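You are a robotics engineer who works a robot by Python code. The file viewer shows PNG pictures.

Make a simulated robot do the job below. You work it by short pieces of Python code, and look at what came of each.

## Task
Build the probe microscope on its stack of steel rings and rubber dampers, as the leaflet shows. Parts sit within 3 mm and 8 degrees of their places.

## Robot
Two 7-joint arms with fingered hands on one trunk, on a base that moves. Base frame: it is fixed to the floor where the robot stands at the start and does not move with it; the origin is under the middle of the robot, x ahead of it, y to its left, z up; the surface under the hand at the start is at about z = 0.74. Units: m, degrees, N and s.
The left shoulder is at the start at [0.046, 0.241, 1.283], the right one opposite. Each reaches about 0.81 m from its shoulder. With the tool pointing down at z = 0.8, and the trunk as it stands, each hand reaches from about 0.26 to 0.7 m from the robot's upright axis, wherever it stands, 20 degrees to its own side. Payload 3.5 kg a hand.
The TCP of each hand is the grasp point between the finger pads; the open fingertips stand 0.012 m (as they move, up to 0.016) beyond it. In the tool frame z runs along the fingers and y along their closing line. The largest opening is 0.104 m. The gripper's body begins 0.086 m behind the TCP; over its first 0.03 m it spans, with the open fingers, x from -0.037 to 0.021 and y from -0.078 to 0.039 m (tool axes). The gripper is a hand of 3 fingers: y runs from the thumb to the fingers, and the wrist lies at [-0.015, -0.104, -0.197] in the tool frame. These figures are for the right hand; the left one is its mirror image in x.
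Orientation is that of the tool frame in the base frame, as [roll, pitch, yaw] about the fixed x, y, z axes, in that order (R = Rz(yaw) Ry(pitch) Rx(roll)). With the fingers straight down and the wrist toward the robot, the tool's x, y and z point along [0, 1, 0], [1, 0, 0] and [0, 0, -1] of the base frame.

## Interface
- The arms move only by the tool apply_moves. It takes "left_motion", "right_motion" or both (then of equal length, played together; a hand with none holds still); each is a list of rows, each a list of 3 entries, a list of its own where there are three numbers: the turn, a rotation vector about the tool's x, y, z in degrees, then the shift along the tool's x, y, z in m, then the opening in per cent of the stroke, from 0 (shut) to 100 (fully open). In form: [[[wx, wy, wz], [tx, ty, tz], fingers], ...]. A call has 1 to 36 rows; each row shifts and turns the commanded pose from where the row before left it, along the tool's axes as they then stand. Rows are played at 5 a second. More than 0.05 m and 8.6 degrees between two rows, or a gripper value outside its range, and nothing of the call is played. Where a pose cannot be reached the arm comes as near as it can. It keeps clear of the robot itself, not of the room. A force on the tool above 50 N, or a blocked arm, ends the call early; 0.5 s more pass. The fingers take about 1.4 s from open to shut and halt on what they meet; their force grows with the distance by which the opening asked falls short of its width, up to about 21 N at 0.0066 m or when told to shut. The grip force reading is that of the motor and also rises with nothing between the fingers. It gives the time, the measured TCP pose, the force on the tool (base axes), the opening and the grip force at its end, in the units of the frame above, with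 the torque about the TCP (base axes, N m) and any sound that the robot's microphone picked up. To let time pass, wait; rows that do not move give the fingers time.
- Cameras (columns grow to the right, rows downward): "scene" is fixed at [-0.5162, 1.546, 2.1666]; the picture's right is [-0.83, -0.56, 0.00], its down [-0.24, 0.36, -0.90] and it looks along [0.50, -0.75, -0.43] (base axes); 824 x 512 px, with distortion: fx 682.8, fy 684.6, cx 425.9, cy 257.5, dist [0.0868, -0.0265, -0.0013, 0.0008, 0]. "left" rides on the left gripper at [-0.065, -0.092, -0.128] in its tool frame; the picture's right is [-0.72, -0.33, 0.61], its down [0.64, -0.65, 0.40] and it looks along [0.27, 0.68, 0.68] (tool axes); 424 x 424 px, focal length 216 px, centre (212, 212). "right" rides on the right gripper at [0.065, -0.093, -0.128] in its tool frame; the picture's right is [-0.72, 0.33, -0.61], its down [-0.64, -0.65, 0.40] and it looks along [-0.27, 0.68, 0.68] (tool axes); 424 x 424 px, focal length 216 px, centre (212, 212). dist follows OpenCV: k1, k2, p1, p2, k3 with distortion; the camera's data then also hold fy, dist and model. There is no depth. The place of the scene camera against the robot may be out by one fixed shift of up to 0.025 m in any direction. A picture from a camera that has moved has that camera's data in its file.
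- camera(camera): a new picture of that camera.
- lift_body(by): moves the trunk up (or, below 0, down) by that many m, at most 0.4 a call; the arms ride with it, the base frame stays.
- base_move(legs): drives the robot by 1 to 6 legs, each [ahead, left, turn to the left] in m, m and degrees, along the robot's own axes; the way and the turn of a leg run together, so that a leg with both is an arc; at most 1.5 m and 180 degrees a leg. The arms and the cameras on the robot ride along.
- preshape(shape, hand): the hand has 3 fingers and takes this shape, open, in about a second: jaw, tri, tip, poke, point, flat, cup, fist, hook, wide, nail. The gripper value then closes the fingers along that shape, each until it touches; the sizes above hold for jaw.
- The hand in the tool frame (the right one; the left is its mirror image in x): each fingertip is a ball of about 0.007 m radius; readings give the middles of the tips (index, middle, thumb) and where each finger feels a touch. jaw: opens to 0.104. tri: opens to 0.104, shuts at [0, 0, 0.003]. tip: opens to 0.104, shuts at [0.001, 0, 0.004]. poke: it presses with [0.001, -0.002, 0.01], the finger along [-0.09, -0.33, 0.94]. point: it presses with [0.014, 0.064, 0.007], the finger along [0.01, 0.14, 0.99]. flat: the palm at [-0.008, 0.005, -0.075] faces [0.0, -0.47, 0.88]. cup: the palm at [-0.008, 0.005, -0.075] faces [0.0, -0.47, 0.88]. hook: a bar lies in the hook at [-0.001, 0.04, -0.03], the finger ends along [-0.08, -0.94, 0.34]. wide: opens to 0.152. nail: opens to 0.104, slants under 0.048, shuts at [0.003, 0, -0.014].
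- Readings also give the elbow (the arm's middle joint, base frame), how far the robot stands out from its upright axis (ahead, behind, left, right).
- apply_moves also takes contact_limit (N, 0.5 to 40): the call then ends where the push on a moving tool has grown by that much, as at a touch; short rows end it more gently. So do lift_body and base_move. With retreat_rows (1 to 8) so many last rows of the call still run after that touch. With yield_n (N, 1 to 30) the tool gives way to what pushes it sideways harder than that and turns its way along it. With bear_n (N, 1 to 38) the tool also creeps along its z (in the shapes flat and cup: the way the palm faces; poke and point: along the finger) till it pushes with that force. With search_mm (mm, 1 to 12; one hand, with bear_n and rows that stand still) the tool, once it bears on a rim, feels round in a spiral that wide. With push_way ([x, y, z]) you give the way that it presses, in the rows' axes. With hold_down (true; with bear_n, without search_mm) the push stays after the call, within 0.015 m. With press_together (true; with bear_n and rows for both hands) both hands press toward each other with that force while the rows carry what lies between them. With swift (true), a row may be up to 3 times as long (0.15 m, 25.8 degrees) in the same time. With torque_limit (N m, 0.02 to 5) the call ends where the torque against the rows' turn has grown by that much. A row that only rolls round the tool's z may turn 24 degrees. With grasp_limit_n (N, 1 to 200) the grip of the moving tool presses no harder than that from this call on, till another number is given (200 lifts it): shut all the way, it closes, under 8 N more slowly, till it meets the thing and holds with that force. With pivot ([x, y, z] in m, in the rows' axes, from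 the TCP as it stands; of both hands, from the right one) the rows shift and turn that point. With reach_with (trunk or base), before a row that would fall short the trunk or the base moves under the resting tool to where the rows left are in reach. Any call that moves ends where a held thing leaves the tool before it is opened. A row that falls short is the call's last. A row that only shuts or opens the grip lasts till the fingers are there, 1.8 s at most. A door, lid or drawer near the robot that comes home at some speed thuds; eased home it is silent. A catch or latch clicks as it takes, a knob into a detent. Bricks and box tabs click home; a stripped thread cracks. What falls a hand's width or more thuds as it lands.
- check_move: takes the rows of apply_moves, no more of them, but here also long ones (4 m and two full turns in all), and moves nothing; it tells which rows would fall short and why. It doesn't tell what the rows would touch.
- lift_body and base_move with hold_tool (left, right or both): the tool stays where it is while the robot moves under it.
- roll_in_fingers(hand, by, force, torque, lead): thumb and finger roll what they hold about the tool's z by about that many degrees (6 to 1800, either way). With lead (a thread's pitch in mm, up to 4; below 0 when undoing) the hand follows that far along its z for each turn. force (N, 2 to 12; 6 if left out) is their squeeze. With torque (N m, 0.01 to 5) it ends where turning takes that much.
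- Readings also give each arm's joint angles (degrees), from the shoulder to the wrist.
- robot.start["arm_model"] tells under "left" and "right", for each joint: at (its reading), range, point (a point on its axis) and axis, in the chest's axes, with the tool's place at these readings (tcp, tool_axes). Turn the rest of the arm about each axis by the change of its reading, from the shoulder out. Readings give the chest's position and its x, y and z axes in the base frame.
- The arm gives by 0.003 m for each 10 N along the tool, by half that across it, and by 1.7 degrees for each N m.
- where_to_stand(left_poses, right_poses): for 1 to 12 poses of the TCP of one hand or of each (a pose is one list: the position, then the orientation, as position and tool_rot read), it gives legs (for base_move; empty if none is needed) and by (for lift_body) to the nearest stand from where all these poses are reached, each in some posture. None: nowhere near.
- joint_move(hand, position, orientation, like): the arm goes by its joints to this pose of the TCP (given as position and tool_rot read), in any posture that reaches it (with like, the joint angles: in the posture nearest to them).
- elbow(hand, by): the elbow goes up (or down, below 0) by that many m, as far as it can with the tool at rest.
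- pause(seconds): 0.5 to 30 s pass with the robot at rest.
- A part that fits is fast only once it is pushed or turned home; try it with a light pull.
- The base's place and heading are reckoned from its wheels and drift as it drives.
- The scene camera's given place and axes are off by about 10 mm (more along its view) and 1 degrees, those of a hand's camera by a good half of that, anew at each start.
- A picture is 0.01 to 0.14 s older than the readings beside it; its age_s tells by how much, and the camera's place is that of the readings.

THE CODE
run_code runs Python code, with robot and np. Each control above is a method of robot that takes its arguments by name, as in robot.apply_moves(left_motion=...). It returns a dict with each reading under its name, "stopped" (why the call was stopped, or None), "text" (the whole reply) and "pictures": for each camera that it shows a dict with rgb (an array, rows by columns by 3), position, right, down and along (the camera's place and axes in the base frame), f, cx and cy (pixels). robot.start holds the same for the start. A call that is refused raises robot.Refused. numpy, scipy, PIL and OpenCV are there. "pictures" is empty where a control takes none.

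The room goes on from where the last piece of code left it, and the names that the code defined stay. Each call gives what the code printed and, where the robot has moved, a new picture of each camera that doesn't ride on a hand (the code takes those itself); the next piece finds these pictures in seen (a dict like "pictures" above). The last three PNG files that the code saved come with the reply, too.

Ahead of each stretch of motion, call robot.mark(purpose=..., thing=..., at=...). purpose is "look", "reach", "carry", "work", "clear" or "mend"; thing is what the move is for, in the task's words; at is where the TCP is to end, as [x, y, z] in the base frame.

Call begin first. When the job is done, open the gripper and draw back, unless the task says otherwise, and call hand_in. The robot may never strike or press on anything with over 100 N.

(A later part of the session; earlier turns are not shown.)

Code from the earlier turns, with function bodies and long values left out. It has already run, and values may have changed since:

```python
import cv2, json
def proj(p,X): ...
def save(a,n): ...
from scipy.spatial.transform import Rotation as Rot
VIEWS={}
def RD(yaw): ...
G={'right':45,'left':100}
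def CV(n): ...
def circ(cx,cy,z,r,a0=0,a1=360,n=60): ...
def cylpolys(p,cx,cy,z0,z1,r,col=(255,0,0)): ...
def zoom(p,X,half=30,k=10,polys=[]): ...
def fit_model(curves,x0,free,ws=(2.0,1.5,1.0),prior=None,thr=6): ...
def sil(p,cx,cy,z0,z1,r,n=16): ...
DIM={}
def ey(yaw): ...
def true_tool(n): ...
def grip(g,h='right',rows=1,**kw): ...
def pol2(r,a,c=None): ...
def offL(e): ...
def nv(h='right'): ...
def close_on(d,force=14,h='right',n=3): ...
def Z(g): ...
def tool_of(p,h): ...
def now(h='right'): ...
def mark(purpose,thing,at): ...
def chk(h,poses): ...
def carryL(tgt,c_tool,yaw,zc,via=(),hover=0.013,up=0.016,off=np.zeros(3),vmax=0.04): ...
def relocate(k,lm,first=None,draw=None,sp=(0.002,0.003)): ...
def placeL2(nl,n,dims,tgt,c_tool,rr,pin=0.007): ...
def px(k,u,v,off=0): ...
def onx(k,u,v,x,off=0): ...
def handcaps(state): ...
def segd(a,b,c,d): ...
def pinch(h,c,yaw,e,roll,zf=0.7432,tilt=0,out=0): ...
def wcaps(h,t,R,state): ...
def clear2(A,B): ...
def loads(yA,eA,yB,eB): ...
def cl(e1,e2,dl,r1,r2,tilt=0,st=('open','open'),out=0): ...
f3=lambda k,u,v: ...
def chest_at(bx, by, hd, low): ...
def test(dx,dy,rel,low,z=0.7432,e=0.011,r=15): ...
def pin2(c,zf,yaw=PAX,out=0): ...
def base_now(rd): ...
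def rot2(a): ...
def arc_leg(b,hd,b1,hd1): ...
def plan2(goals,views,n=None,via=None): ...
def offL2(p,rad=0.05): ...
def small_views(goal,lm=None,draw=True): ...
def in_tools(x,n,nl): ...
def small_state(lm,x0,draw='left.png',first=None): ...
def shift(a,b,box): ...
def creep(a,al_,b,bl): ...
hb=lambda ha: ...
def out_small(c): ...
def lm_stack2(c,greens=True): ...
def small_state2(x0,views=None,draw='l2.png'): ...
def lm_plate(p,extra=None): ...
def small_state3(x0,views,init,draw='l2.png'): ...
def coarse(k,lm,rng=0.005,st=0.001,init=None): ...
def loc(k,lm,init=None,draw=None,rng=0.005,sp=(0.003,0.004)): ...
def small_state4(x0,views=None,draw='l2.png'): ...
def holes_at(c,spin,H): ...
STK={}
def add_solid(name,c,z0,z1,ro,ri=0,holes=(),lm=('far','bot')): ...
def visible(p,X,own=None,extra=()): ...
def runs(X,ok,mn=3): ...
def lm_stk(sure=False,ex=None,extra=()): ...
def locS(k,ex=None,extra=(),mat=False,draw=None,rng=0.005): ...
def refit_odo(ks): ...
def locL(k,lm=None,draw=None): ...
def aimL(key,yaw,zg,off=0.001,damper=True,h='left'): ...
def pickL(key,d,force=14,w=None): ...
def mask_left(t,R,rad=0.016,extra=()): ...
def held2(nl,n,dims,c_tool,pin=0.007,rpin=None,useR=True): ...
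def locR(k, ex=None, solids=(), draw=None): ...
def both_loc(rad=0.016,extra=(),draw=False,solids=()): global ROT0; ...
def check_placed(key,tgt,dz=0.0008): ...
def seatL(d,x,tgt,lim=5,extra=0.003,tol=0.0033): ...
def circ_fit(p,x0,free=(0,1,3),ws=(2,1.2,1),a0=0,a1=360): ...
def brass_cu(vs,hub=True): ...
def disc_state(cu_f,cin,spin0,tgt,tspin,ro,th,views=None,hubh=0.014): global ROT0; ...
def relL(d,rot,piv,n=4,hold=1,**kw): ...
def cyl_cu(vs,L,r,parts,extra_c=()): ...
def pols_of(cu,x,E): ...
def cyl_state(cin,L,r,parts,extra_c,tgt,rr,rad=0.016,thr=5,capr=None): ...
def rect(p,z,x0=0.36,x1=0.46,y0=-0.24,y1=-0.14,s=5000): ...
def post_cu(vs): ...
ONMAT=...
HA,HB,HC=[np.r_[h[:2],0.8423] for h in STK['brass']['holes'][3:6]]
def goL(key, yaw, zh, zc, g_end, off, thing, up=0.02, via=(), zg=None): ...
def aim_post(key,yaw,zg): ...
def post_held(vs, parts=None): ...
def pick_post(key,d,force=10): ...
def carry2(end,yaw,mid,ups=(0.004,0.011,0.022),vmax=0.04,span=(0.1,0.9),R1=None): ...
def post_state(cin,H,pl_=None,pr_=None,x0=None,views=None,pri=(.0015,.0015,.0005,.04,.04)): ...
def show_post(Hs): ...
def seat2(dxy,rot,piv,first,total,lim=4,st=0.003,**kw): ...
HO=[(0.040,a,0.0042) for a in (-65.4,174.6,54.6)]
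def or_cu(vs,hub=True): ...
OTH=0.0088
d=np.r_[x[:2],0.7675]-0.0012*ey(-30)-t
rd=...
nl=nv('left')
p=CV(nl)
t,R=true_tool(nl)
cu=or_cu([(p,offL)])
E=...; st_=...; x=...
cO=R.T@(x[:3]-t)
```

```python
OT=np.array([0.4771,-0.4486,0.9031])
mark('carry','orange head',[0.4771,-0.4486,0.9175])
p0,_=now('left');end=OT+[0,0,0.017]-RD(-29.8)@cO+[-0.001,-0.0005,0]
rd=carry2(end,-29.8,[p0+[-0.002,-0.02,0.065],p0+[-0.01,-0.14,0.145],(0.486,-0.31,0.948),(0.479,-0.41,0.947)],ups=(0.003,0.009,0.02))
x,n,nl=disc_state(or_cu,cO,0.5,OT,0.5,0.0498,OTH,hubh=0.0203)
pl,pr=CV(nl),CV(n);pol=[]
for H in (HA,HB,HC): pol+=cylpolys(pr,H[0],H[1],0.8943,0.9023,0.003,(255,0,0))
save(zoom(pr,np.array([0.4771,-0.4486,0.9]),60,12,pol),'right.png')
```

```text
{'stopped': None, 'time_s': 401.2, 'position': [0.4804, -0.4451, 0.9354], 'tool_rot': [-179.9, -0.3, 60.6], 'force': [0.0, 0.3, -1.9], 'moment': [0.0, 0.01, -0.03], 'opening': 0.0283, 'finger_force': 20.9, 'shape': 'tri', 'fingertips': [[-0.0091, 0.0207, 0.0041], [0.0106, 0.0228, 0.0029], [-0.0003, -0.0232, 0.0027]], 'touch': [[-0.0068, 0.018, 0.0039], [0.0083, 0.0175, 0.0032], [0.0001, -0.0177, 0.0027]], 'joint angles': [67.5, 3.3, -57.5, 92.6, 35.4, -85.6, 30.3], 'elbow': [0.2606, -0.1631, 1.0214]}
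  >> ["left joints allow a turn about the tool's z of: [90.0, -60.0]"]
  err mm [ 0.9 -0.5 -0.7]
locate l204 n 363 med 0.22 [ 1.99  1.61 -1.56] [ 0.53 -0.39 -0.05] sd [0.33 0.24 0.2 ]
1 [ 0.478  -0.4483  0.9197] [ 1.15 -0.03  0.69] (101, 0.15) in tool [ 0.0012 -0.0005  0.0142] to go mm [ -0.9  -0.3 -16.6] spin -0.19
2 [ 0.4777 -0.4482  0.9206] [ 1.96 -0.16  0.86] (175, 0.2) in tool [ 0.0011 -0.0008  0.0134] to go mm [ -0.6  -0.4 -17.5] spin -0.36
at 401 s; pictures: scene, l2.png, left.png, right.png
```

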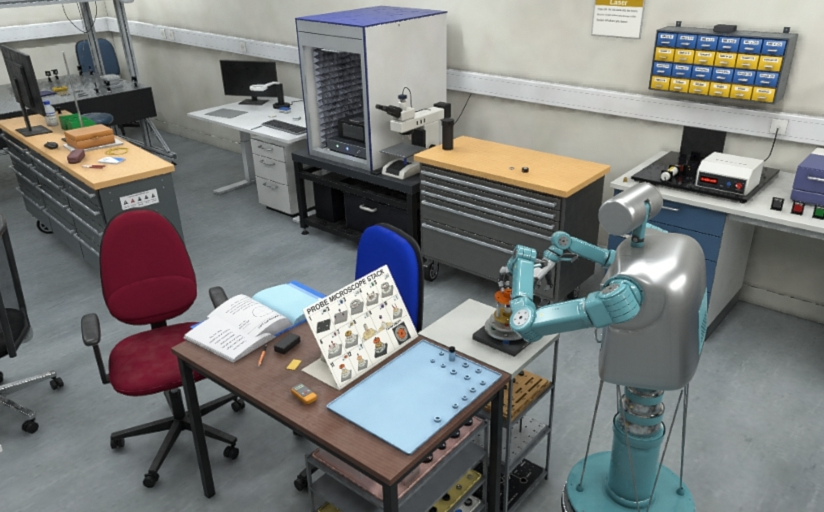

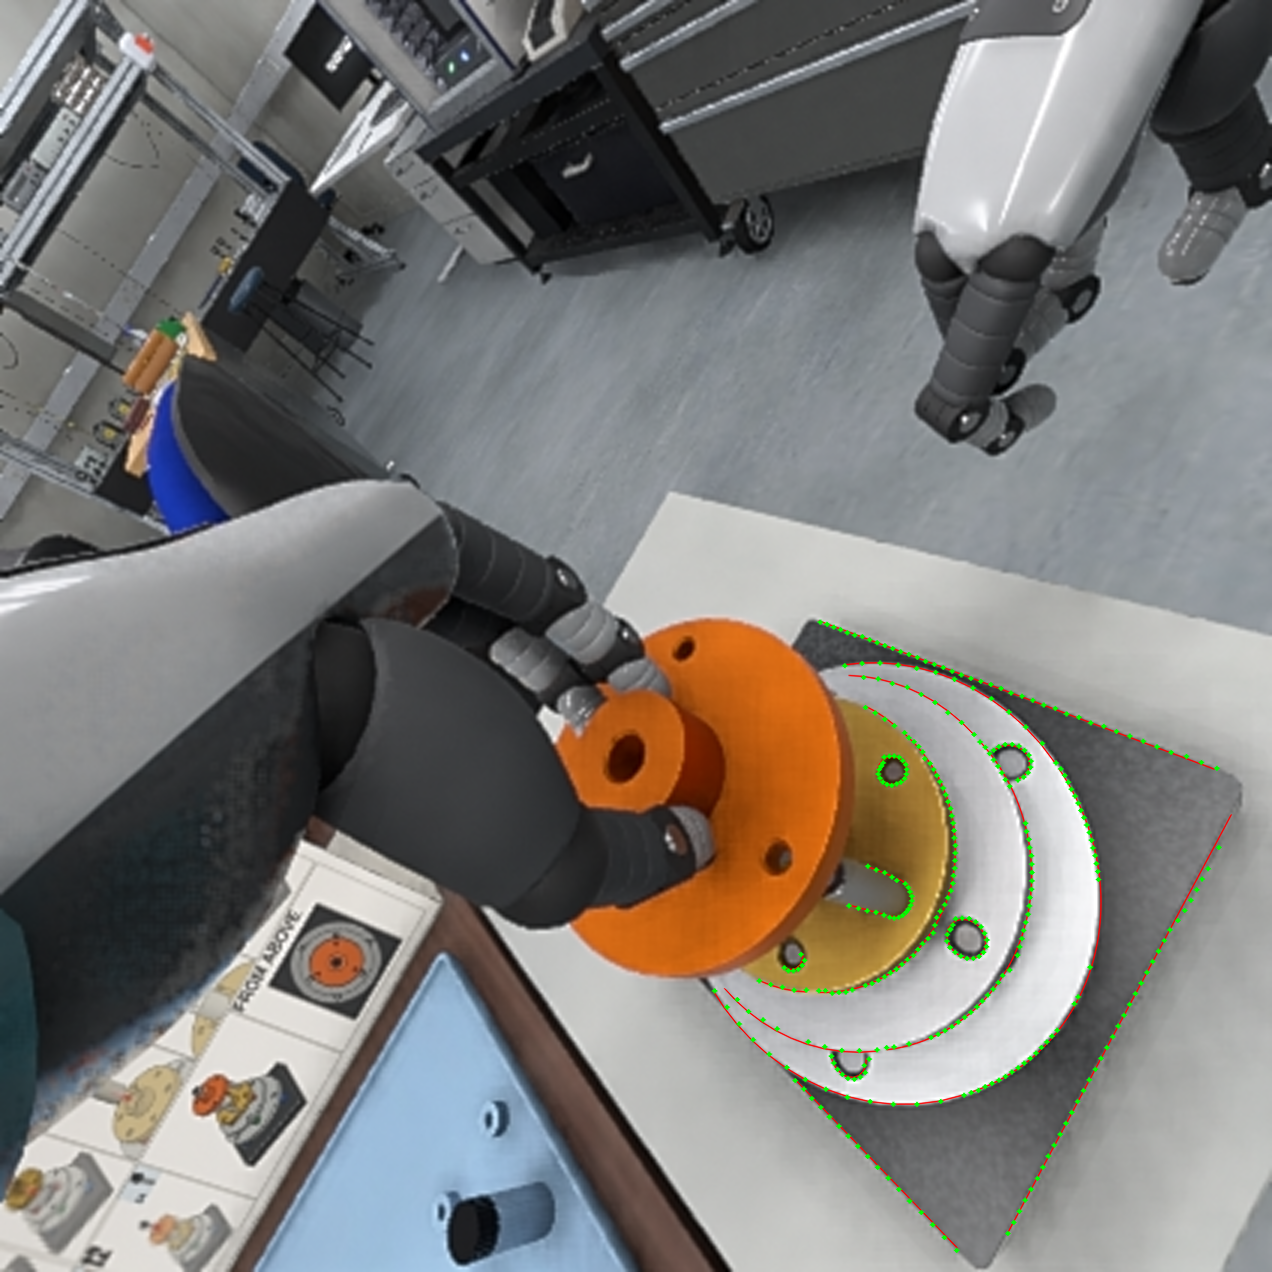

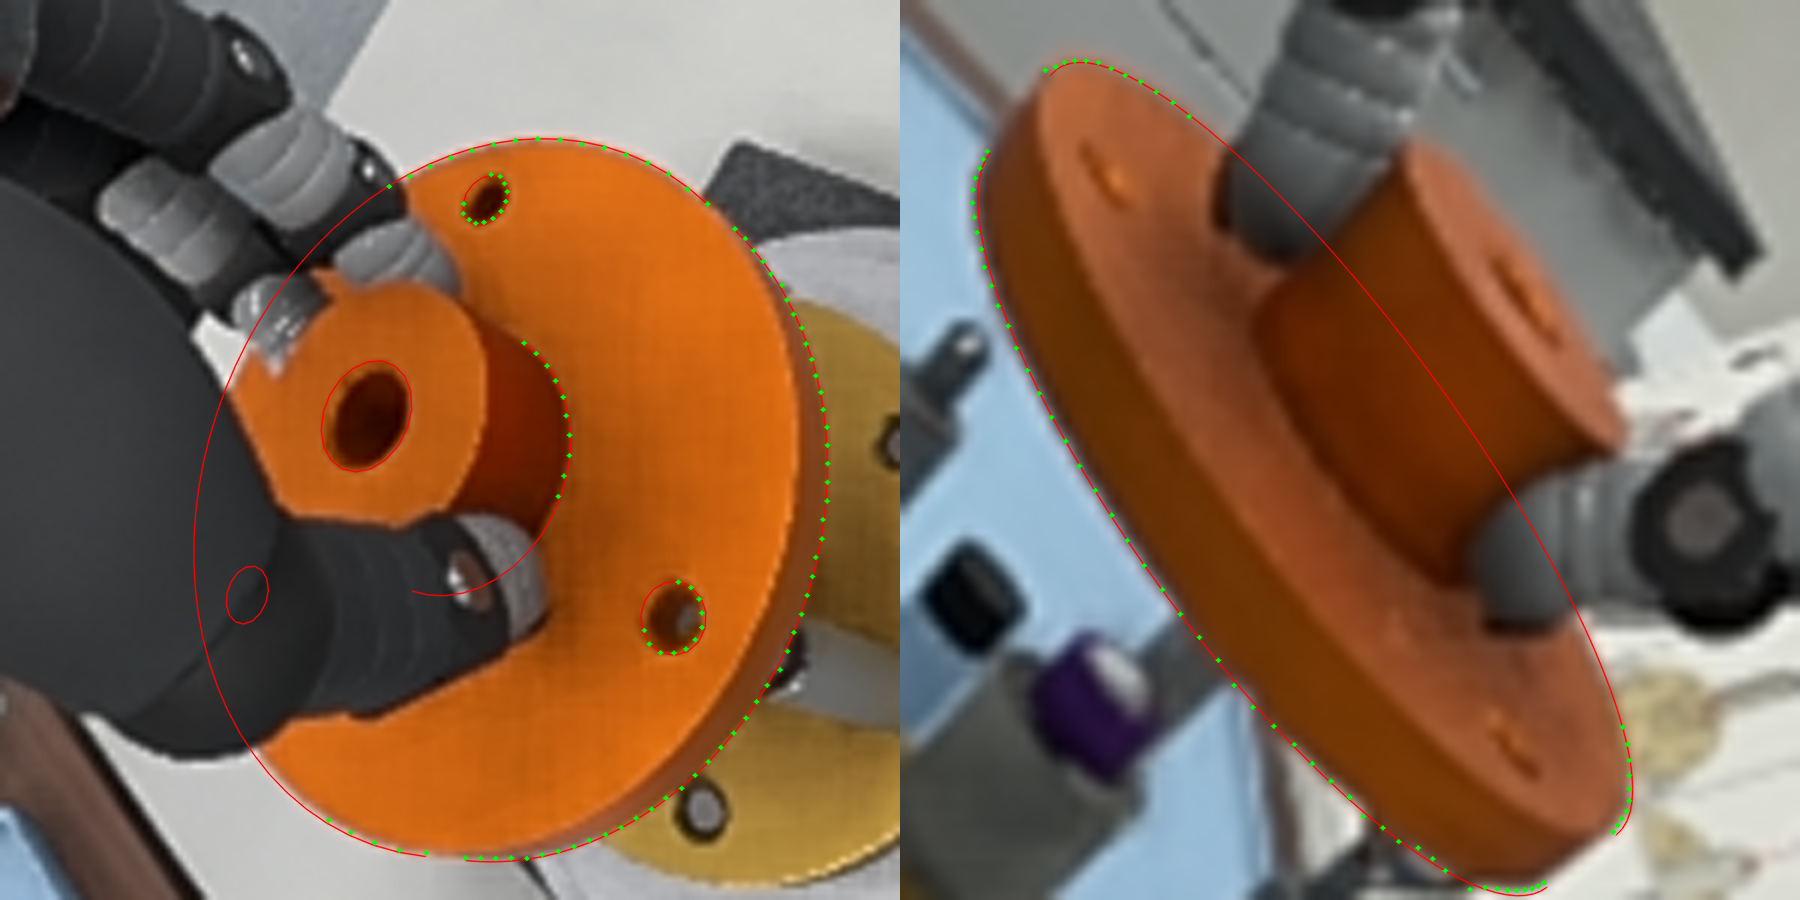

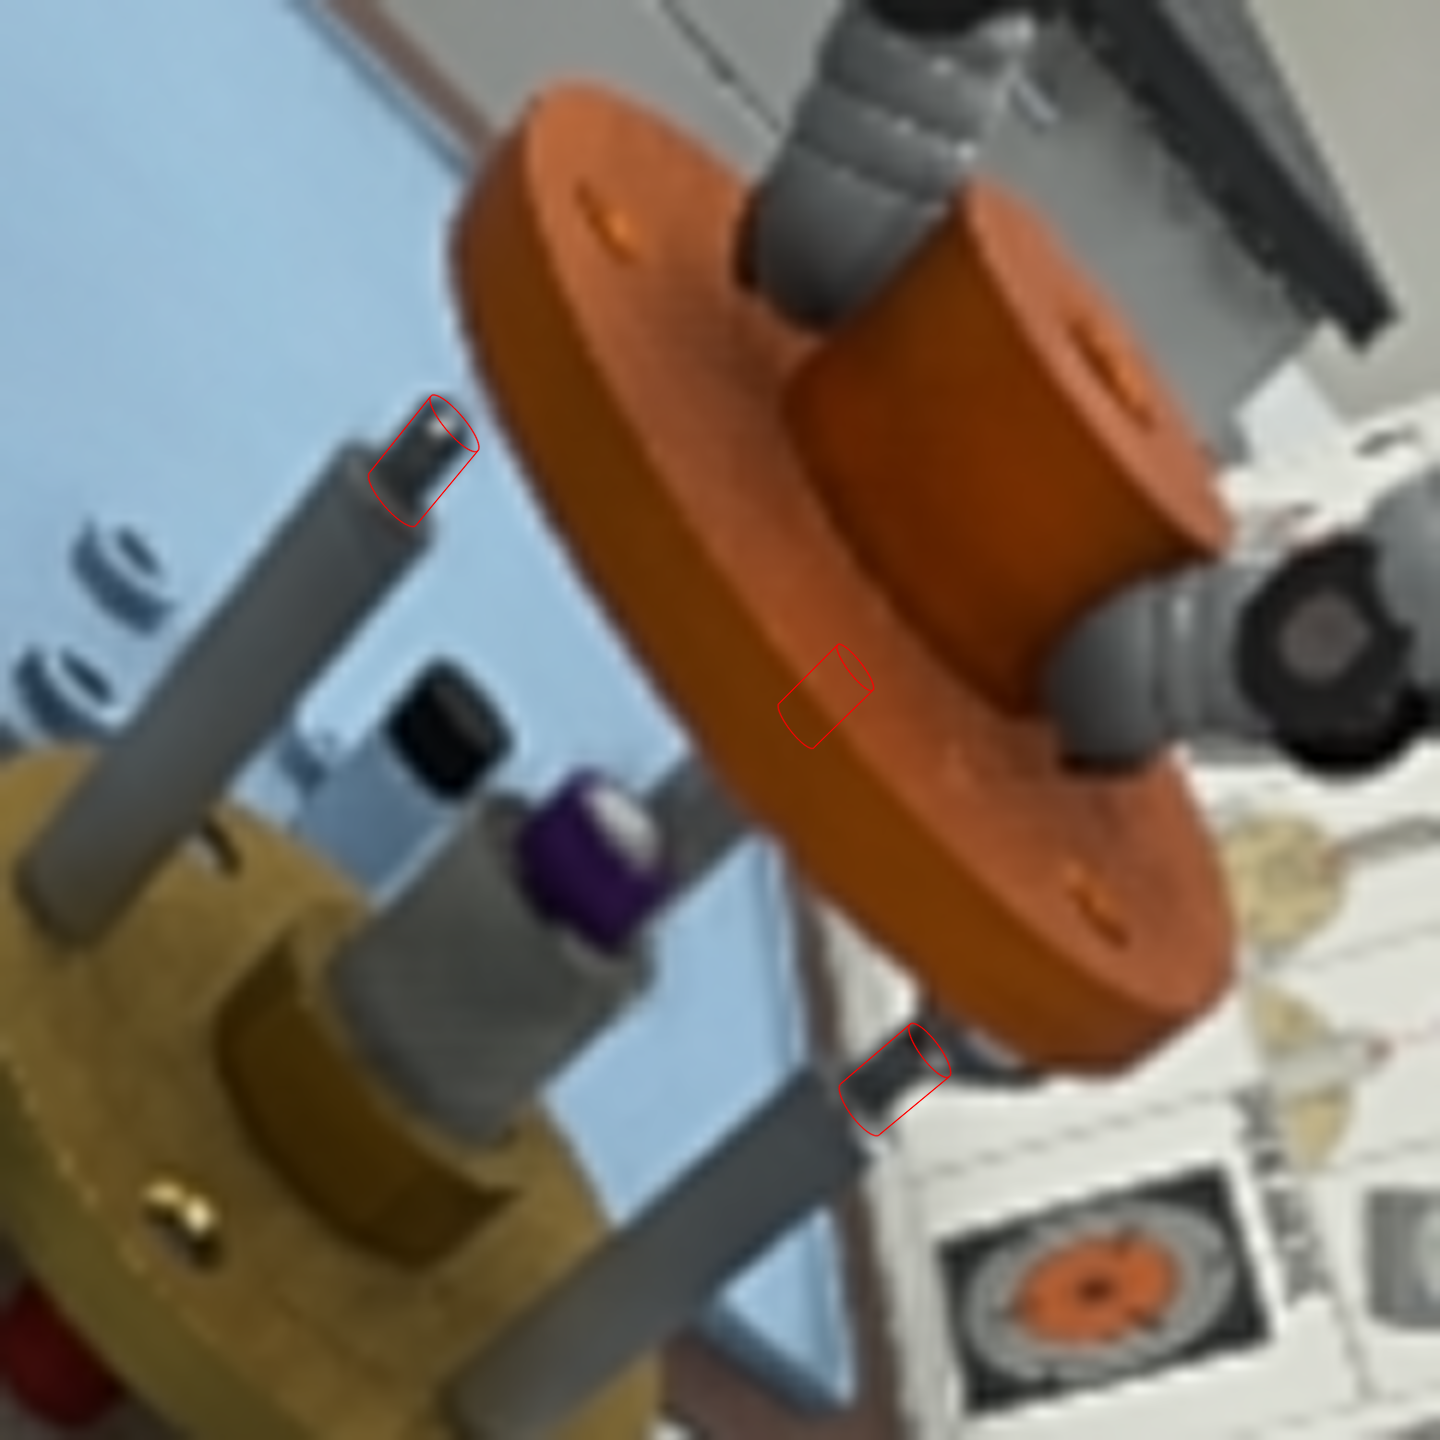

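```python
OT=np.array([0.4768,-0.4486,0.9035]);OTH=0.0093
rd=relL([-0.001,-0.0004,-0.006],[-1.5,0.1,-0.3],x[:3]-[0,0,0.009],n=3,hold=1)
cO=np.array([0.0012,-0.0006,0.0138])
x,n,nl=disc_state(or_cu,cO,0.5,OT,0.5,0.0498,OTH,hubh=0.0203)
pl,pr=CV(nl),CV(n);pol=[]
Rr=Rot.from_rotvec([x[3],x[4],0]).as_matrix()@Rot.from_rotvec([0,0,x[5]]).as_matrix()
for hr,ha,r_ in HO:
    c=Rr@np.r_[pol2(hr,ha,np.zeros(2)),0]+x[:3];print(np.round(c,4));pol+=[(proj(pr,circ(*c,0.0042)),(255,255,0))]+cylpolys(pr,c[0],c[1],0.8943,0.9023,0.003,(255,0,0))
save(zoom(pr,np.array([0.4771,-0.4486,0.9]),55,14,pol),'right.png')
```

```text
{'stopped': None, 'time_s': 402.0, 'position': [0.4776, -0.4441, 0.9285], 'tool_rot': [179.6, 1.2, 60.6], 'force': [0.7, -0.4, -2.0], 'moment': [-0.02, -0.02, 0.0], 'opening': 0.0283, 'finger_force': 21.3, 'shape': 'tri', 'fingertips': [[-0.0091, 0.0207, 0.0041], [0.0106, 0.0228, 0.0029], [-0.0003, -0.0232, 0.0027]], 'touch': [[-0.0071, 0.018, 0.0036], [0.0076, 0.0176, 0.0024], [0.0005, -0.0174, 0.0036]], 'joint angles': [66.1, 4.1, -57.1, 93.3, 35.5, -84.3, 30.4], 'elbow': [0.2619, -0.1602, 1.0159]}
  >> ["left joints allow a turn about the tool's z of: [90.0, -100.0]"]
locate l206 n 325 med 0.19 [ 2.58  2.09 -1.51] [ 0.35 -0.56 -0.06] sd [0.33 0.23 0.19]
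1 [ 0.4762 -0.448   0.9136] [-0.21  1.09  0.73] (102, 0.16) in tool [ 0.0013 -0.0004  0.014 ] to go mm [  0.6  -0.6 -10.1] spin -0.23
2 [ 0.4758 -0.448   0.9147] [0.23 0.31 0.69] (168, 0.18) in tool [ 0.0011 -0.0008  0.0129] to go mm [  1.   -0.6 -11.2] spin -0.19
[ 0.4929 -0.4841  0.9145]
[ 0.4359 -0.4447  0.9149]
[ 0.4986 -0.4151  0.9147]
at 402 s; pictures: scene, l2.png, left.png, right.png
```

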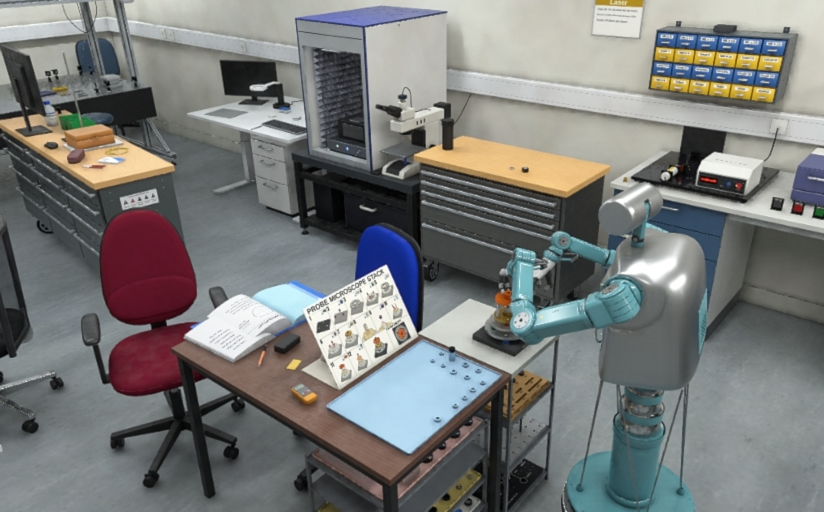

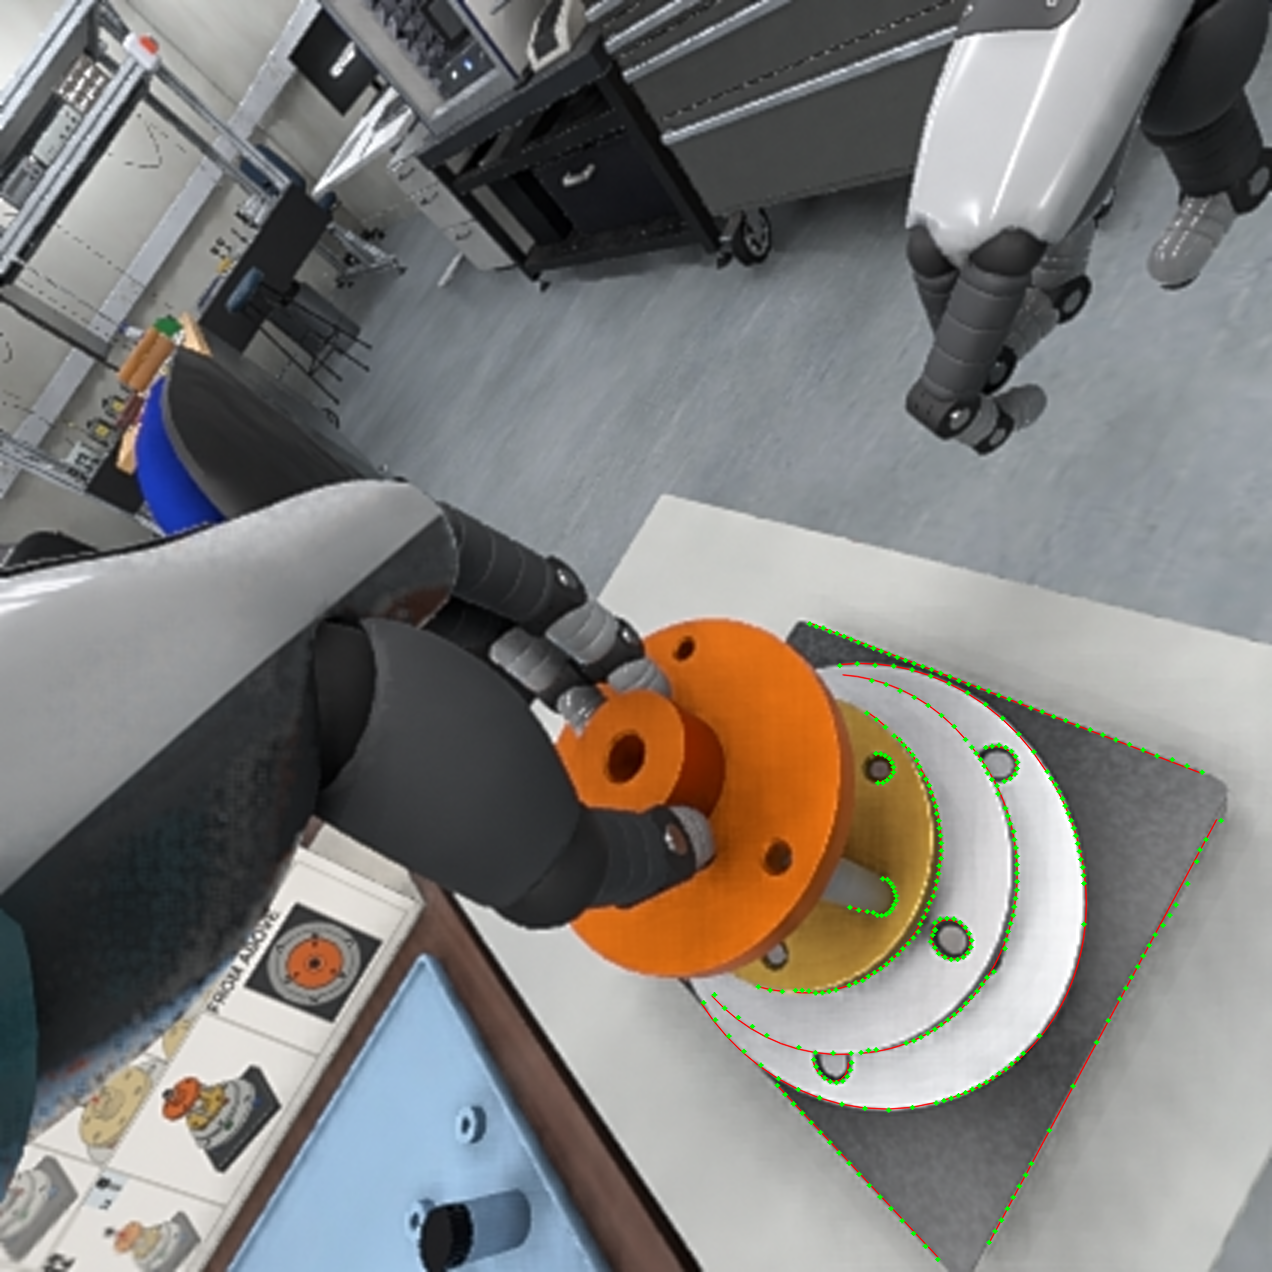

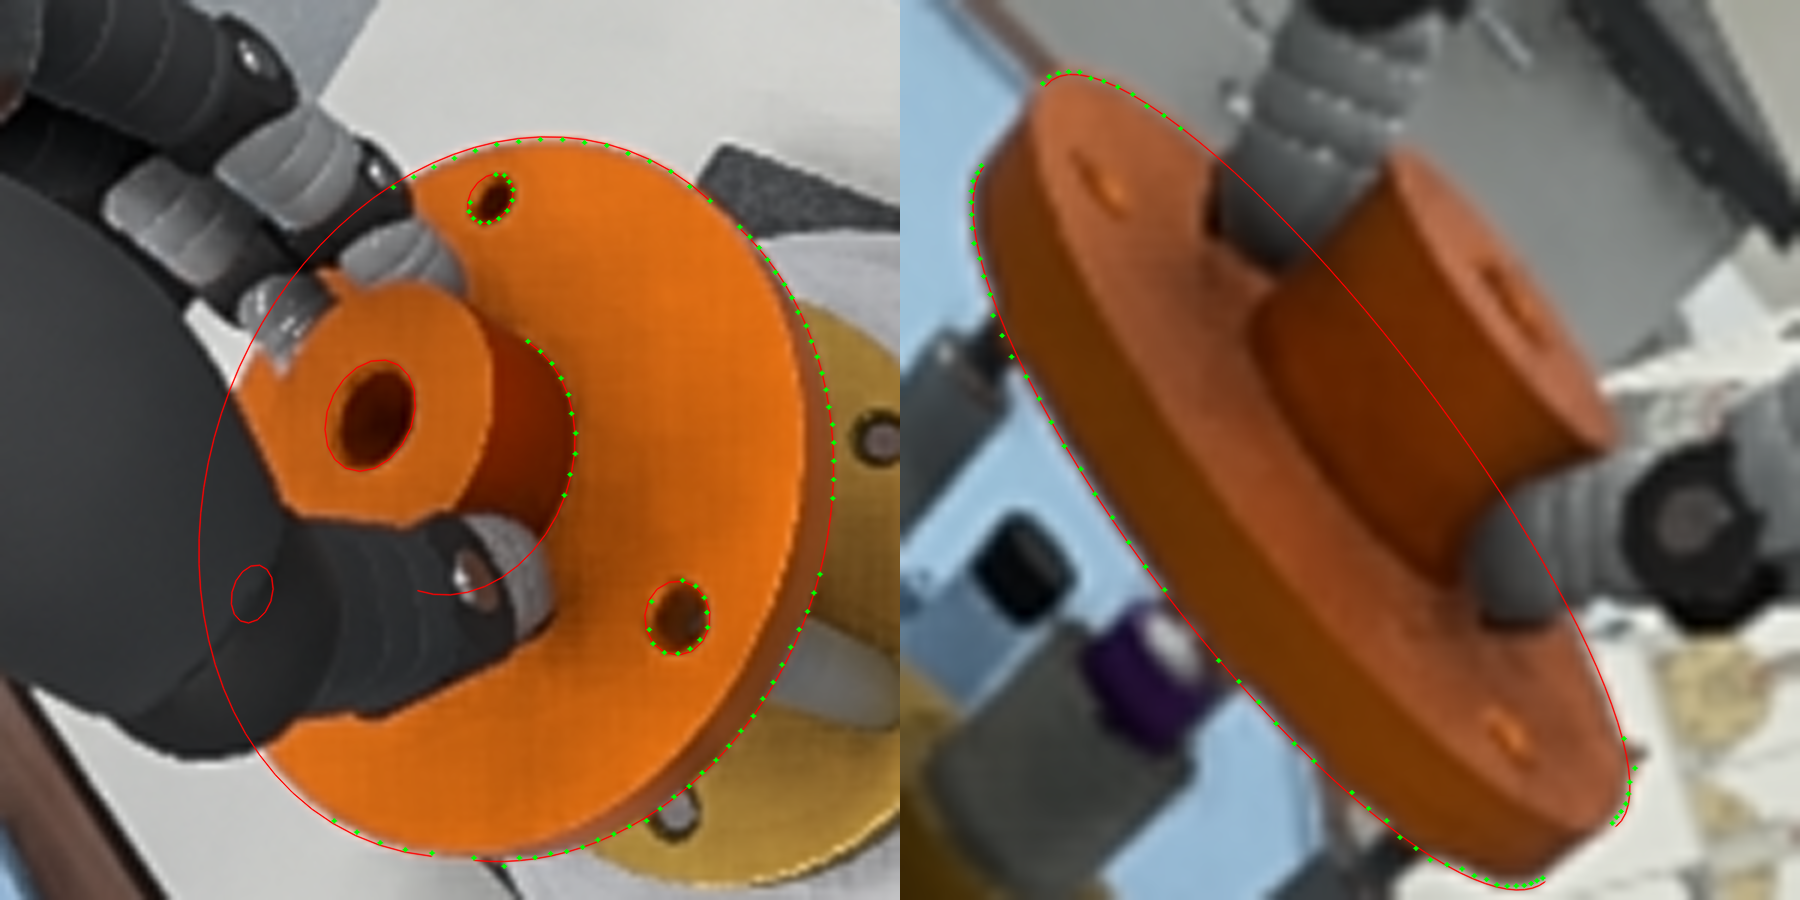

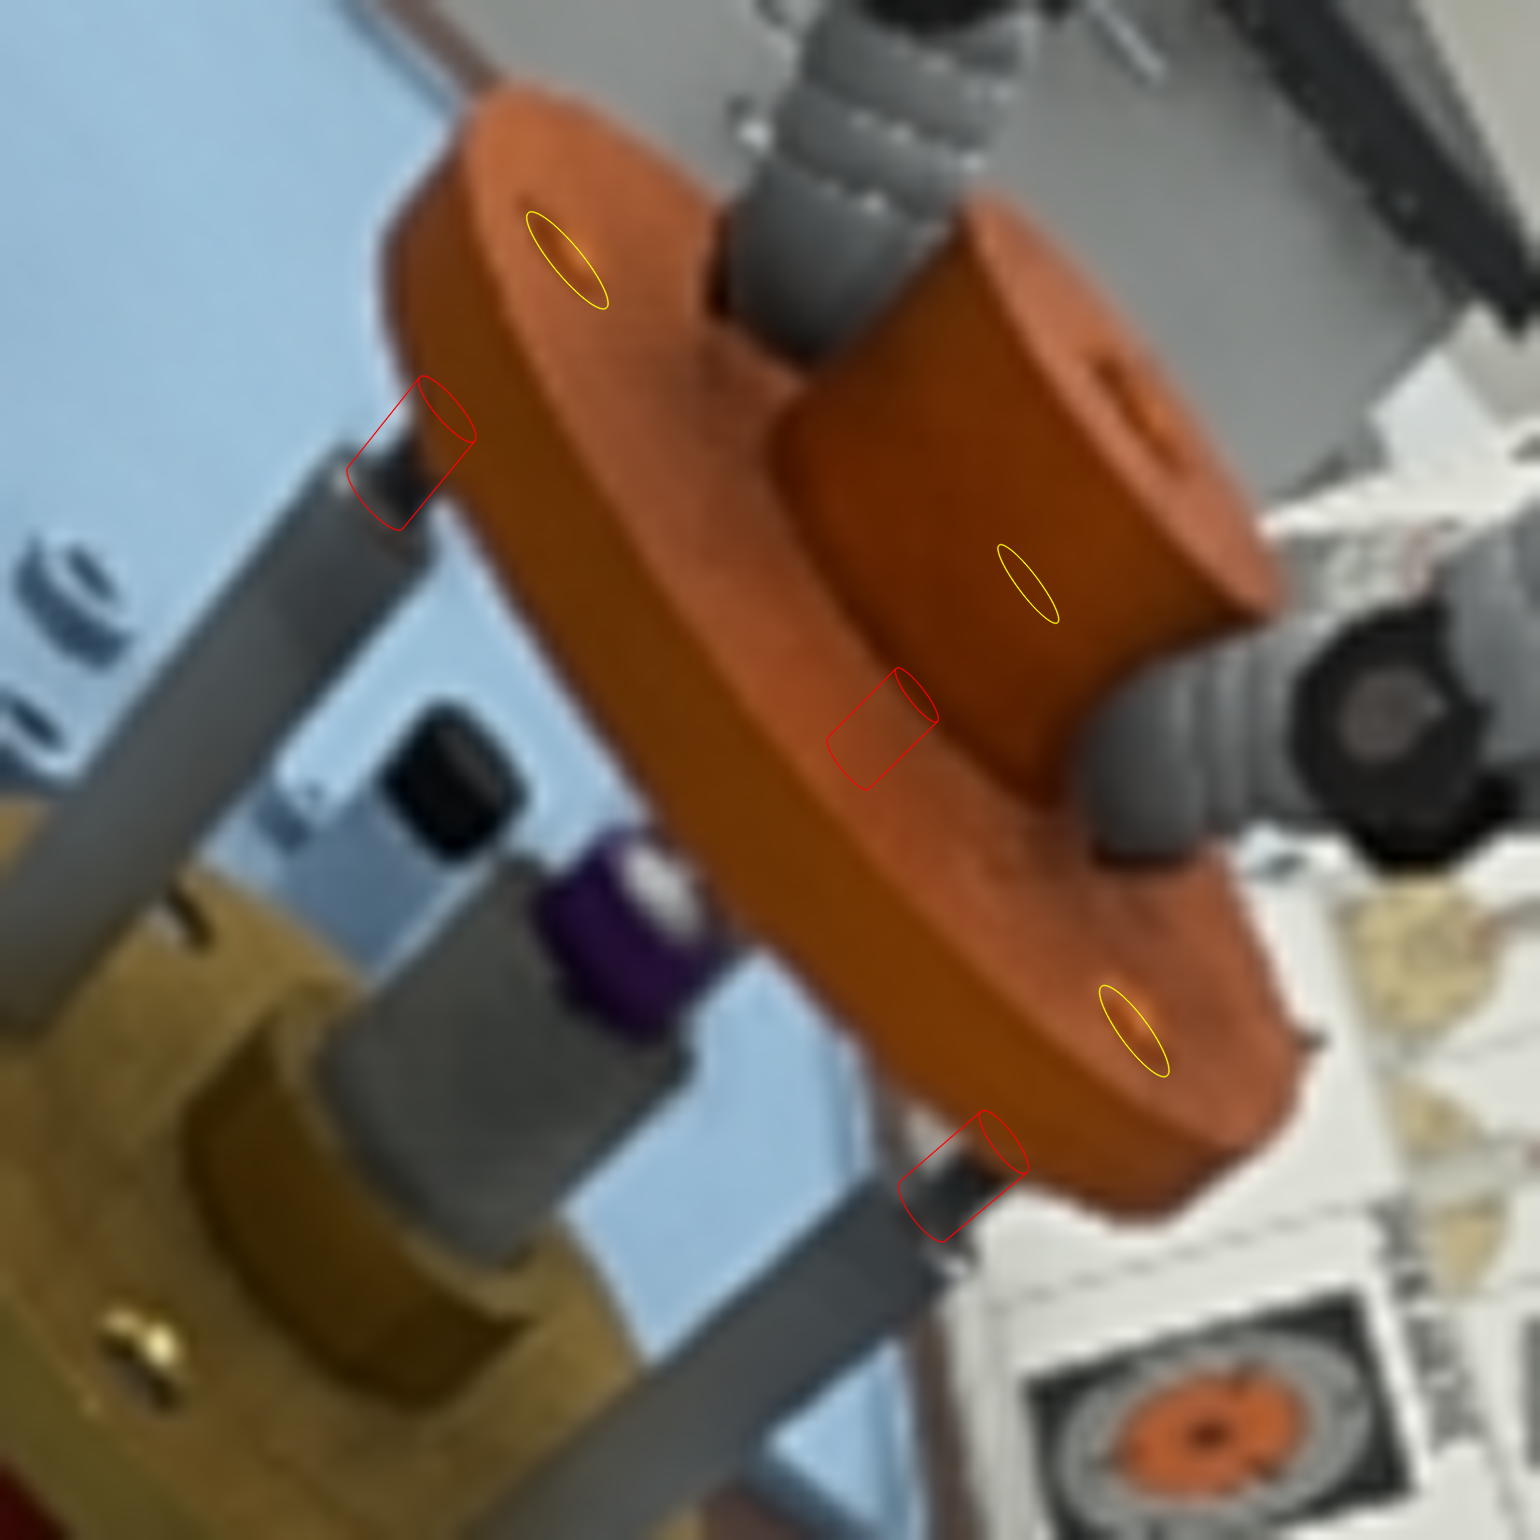

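```python
rd=seat2((0.0007,-0.0005),[0,-0.3,-0.15],x[:3]-[0,0,0.009],0.0018,0.0135,lim=5,st=0.0025)
x,n,nl=disc_state(or_cu,cO,0.5,OT,0.5,0.0498,OTH,hubh=0.0203)
pl,pr=CV(nl),CV(n)
save(np.hstack([zoom(pl,x[:3],70,6),zoom(pr,np.array([0.4771,-0.4486,0.9]),52,8)[:840,:832].repeat(1,0) if False else cv2.resize(zoom(pr,np.array([0.4771,-0.4486,0.9]),52,8),(840,840))]),'right.png')
```

```text
{'stopped': "stopped in row 8 (left hand): the force on the tool changed by as much as was asked; the commanded pose now lies on the row's line, as far along as the tool got", 'time_s': 404.4, 'position': [0.4792, -0.4455, 0.9186], 'tool_rot': [179.2, 1.5, 60.2], 'force': [-0.8, 0.9, -1.7], 'moment': [0.02, -0.03, 0.01], 'opening': 0.0287, 'finger_force': 20.9, 'shape': 'tri', 'fingertips': [[-0.0091, 0.0207, 0.0041], [0.0106, 0.0228, 0.0029], [-0.0003, -0.0232, 0.0027]], 'touch': [[-0.0075, 0.0183, 0.0042], [0.0087, 0.0183, 0.0031], [0.0011, -0.0172, 0.0028]], 'joint angles': [64.9, 4.4, -57.5, 92.9, 34.9, -82.4, 29.7], 'elbow': [0.2571, -0.1554, 1.0085]}
  >> ["left joints allow a turn about the tool's z of: [90.0, -100.0]", "stopped in row 8 (left hand): the force on the tool changed by as much as was asked; the commanded pose now lies on the row's line, as far along as the tool got"]
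  moved mm [  1.2  -1.8 -10.1]
locate l208 n 293 med 0.2 [ 3.42  1.39 -1.54] [ 0.41 -0.47  0.01] sd [0.33 0.3  0.2 ]
1 [ 0.4773 -0.4487  0.9035] [-0.37  0.97  0.26] (103, 0.15) in tool [ 0.0013 -0.0004  0.014 ] to go mm [-0.5  0.1 -0. ] spin 0.24
2 [ 0.4771 -0.4486  0.9045] [ 0.3  -0.26  0.17] (169, 0.19) in tool [ 0.0012 -0.0007  0.013 ] to go mm [-0.3 -0.  -1. ] spin 0.33
at 404 s; pictures: scene, l2.png, left.png, right.png
```

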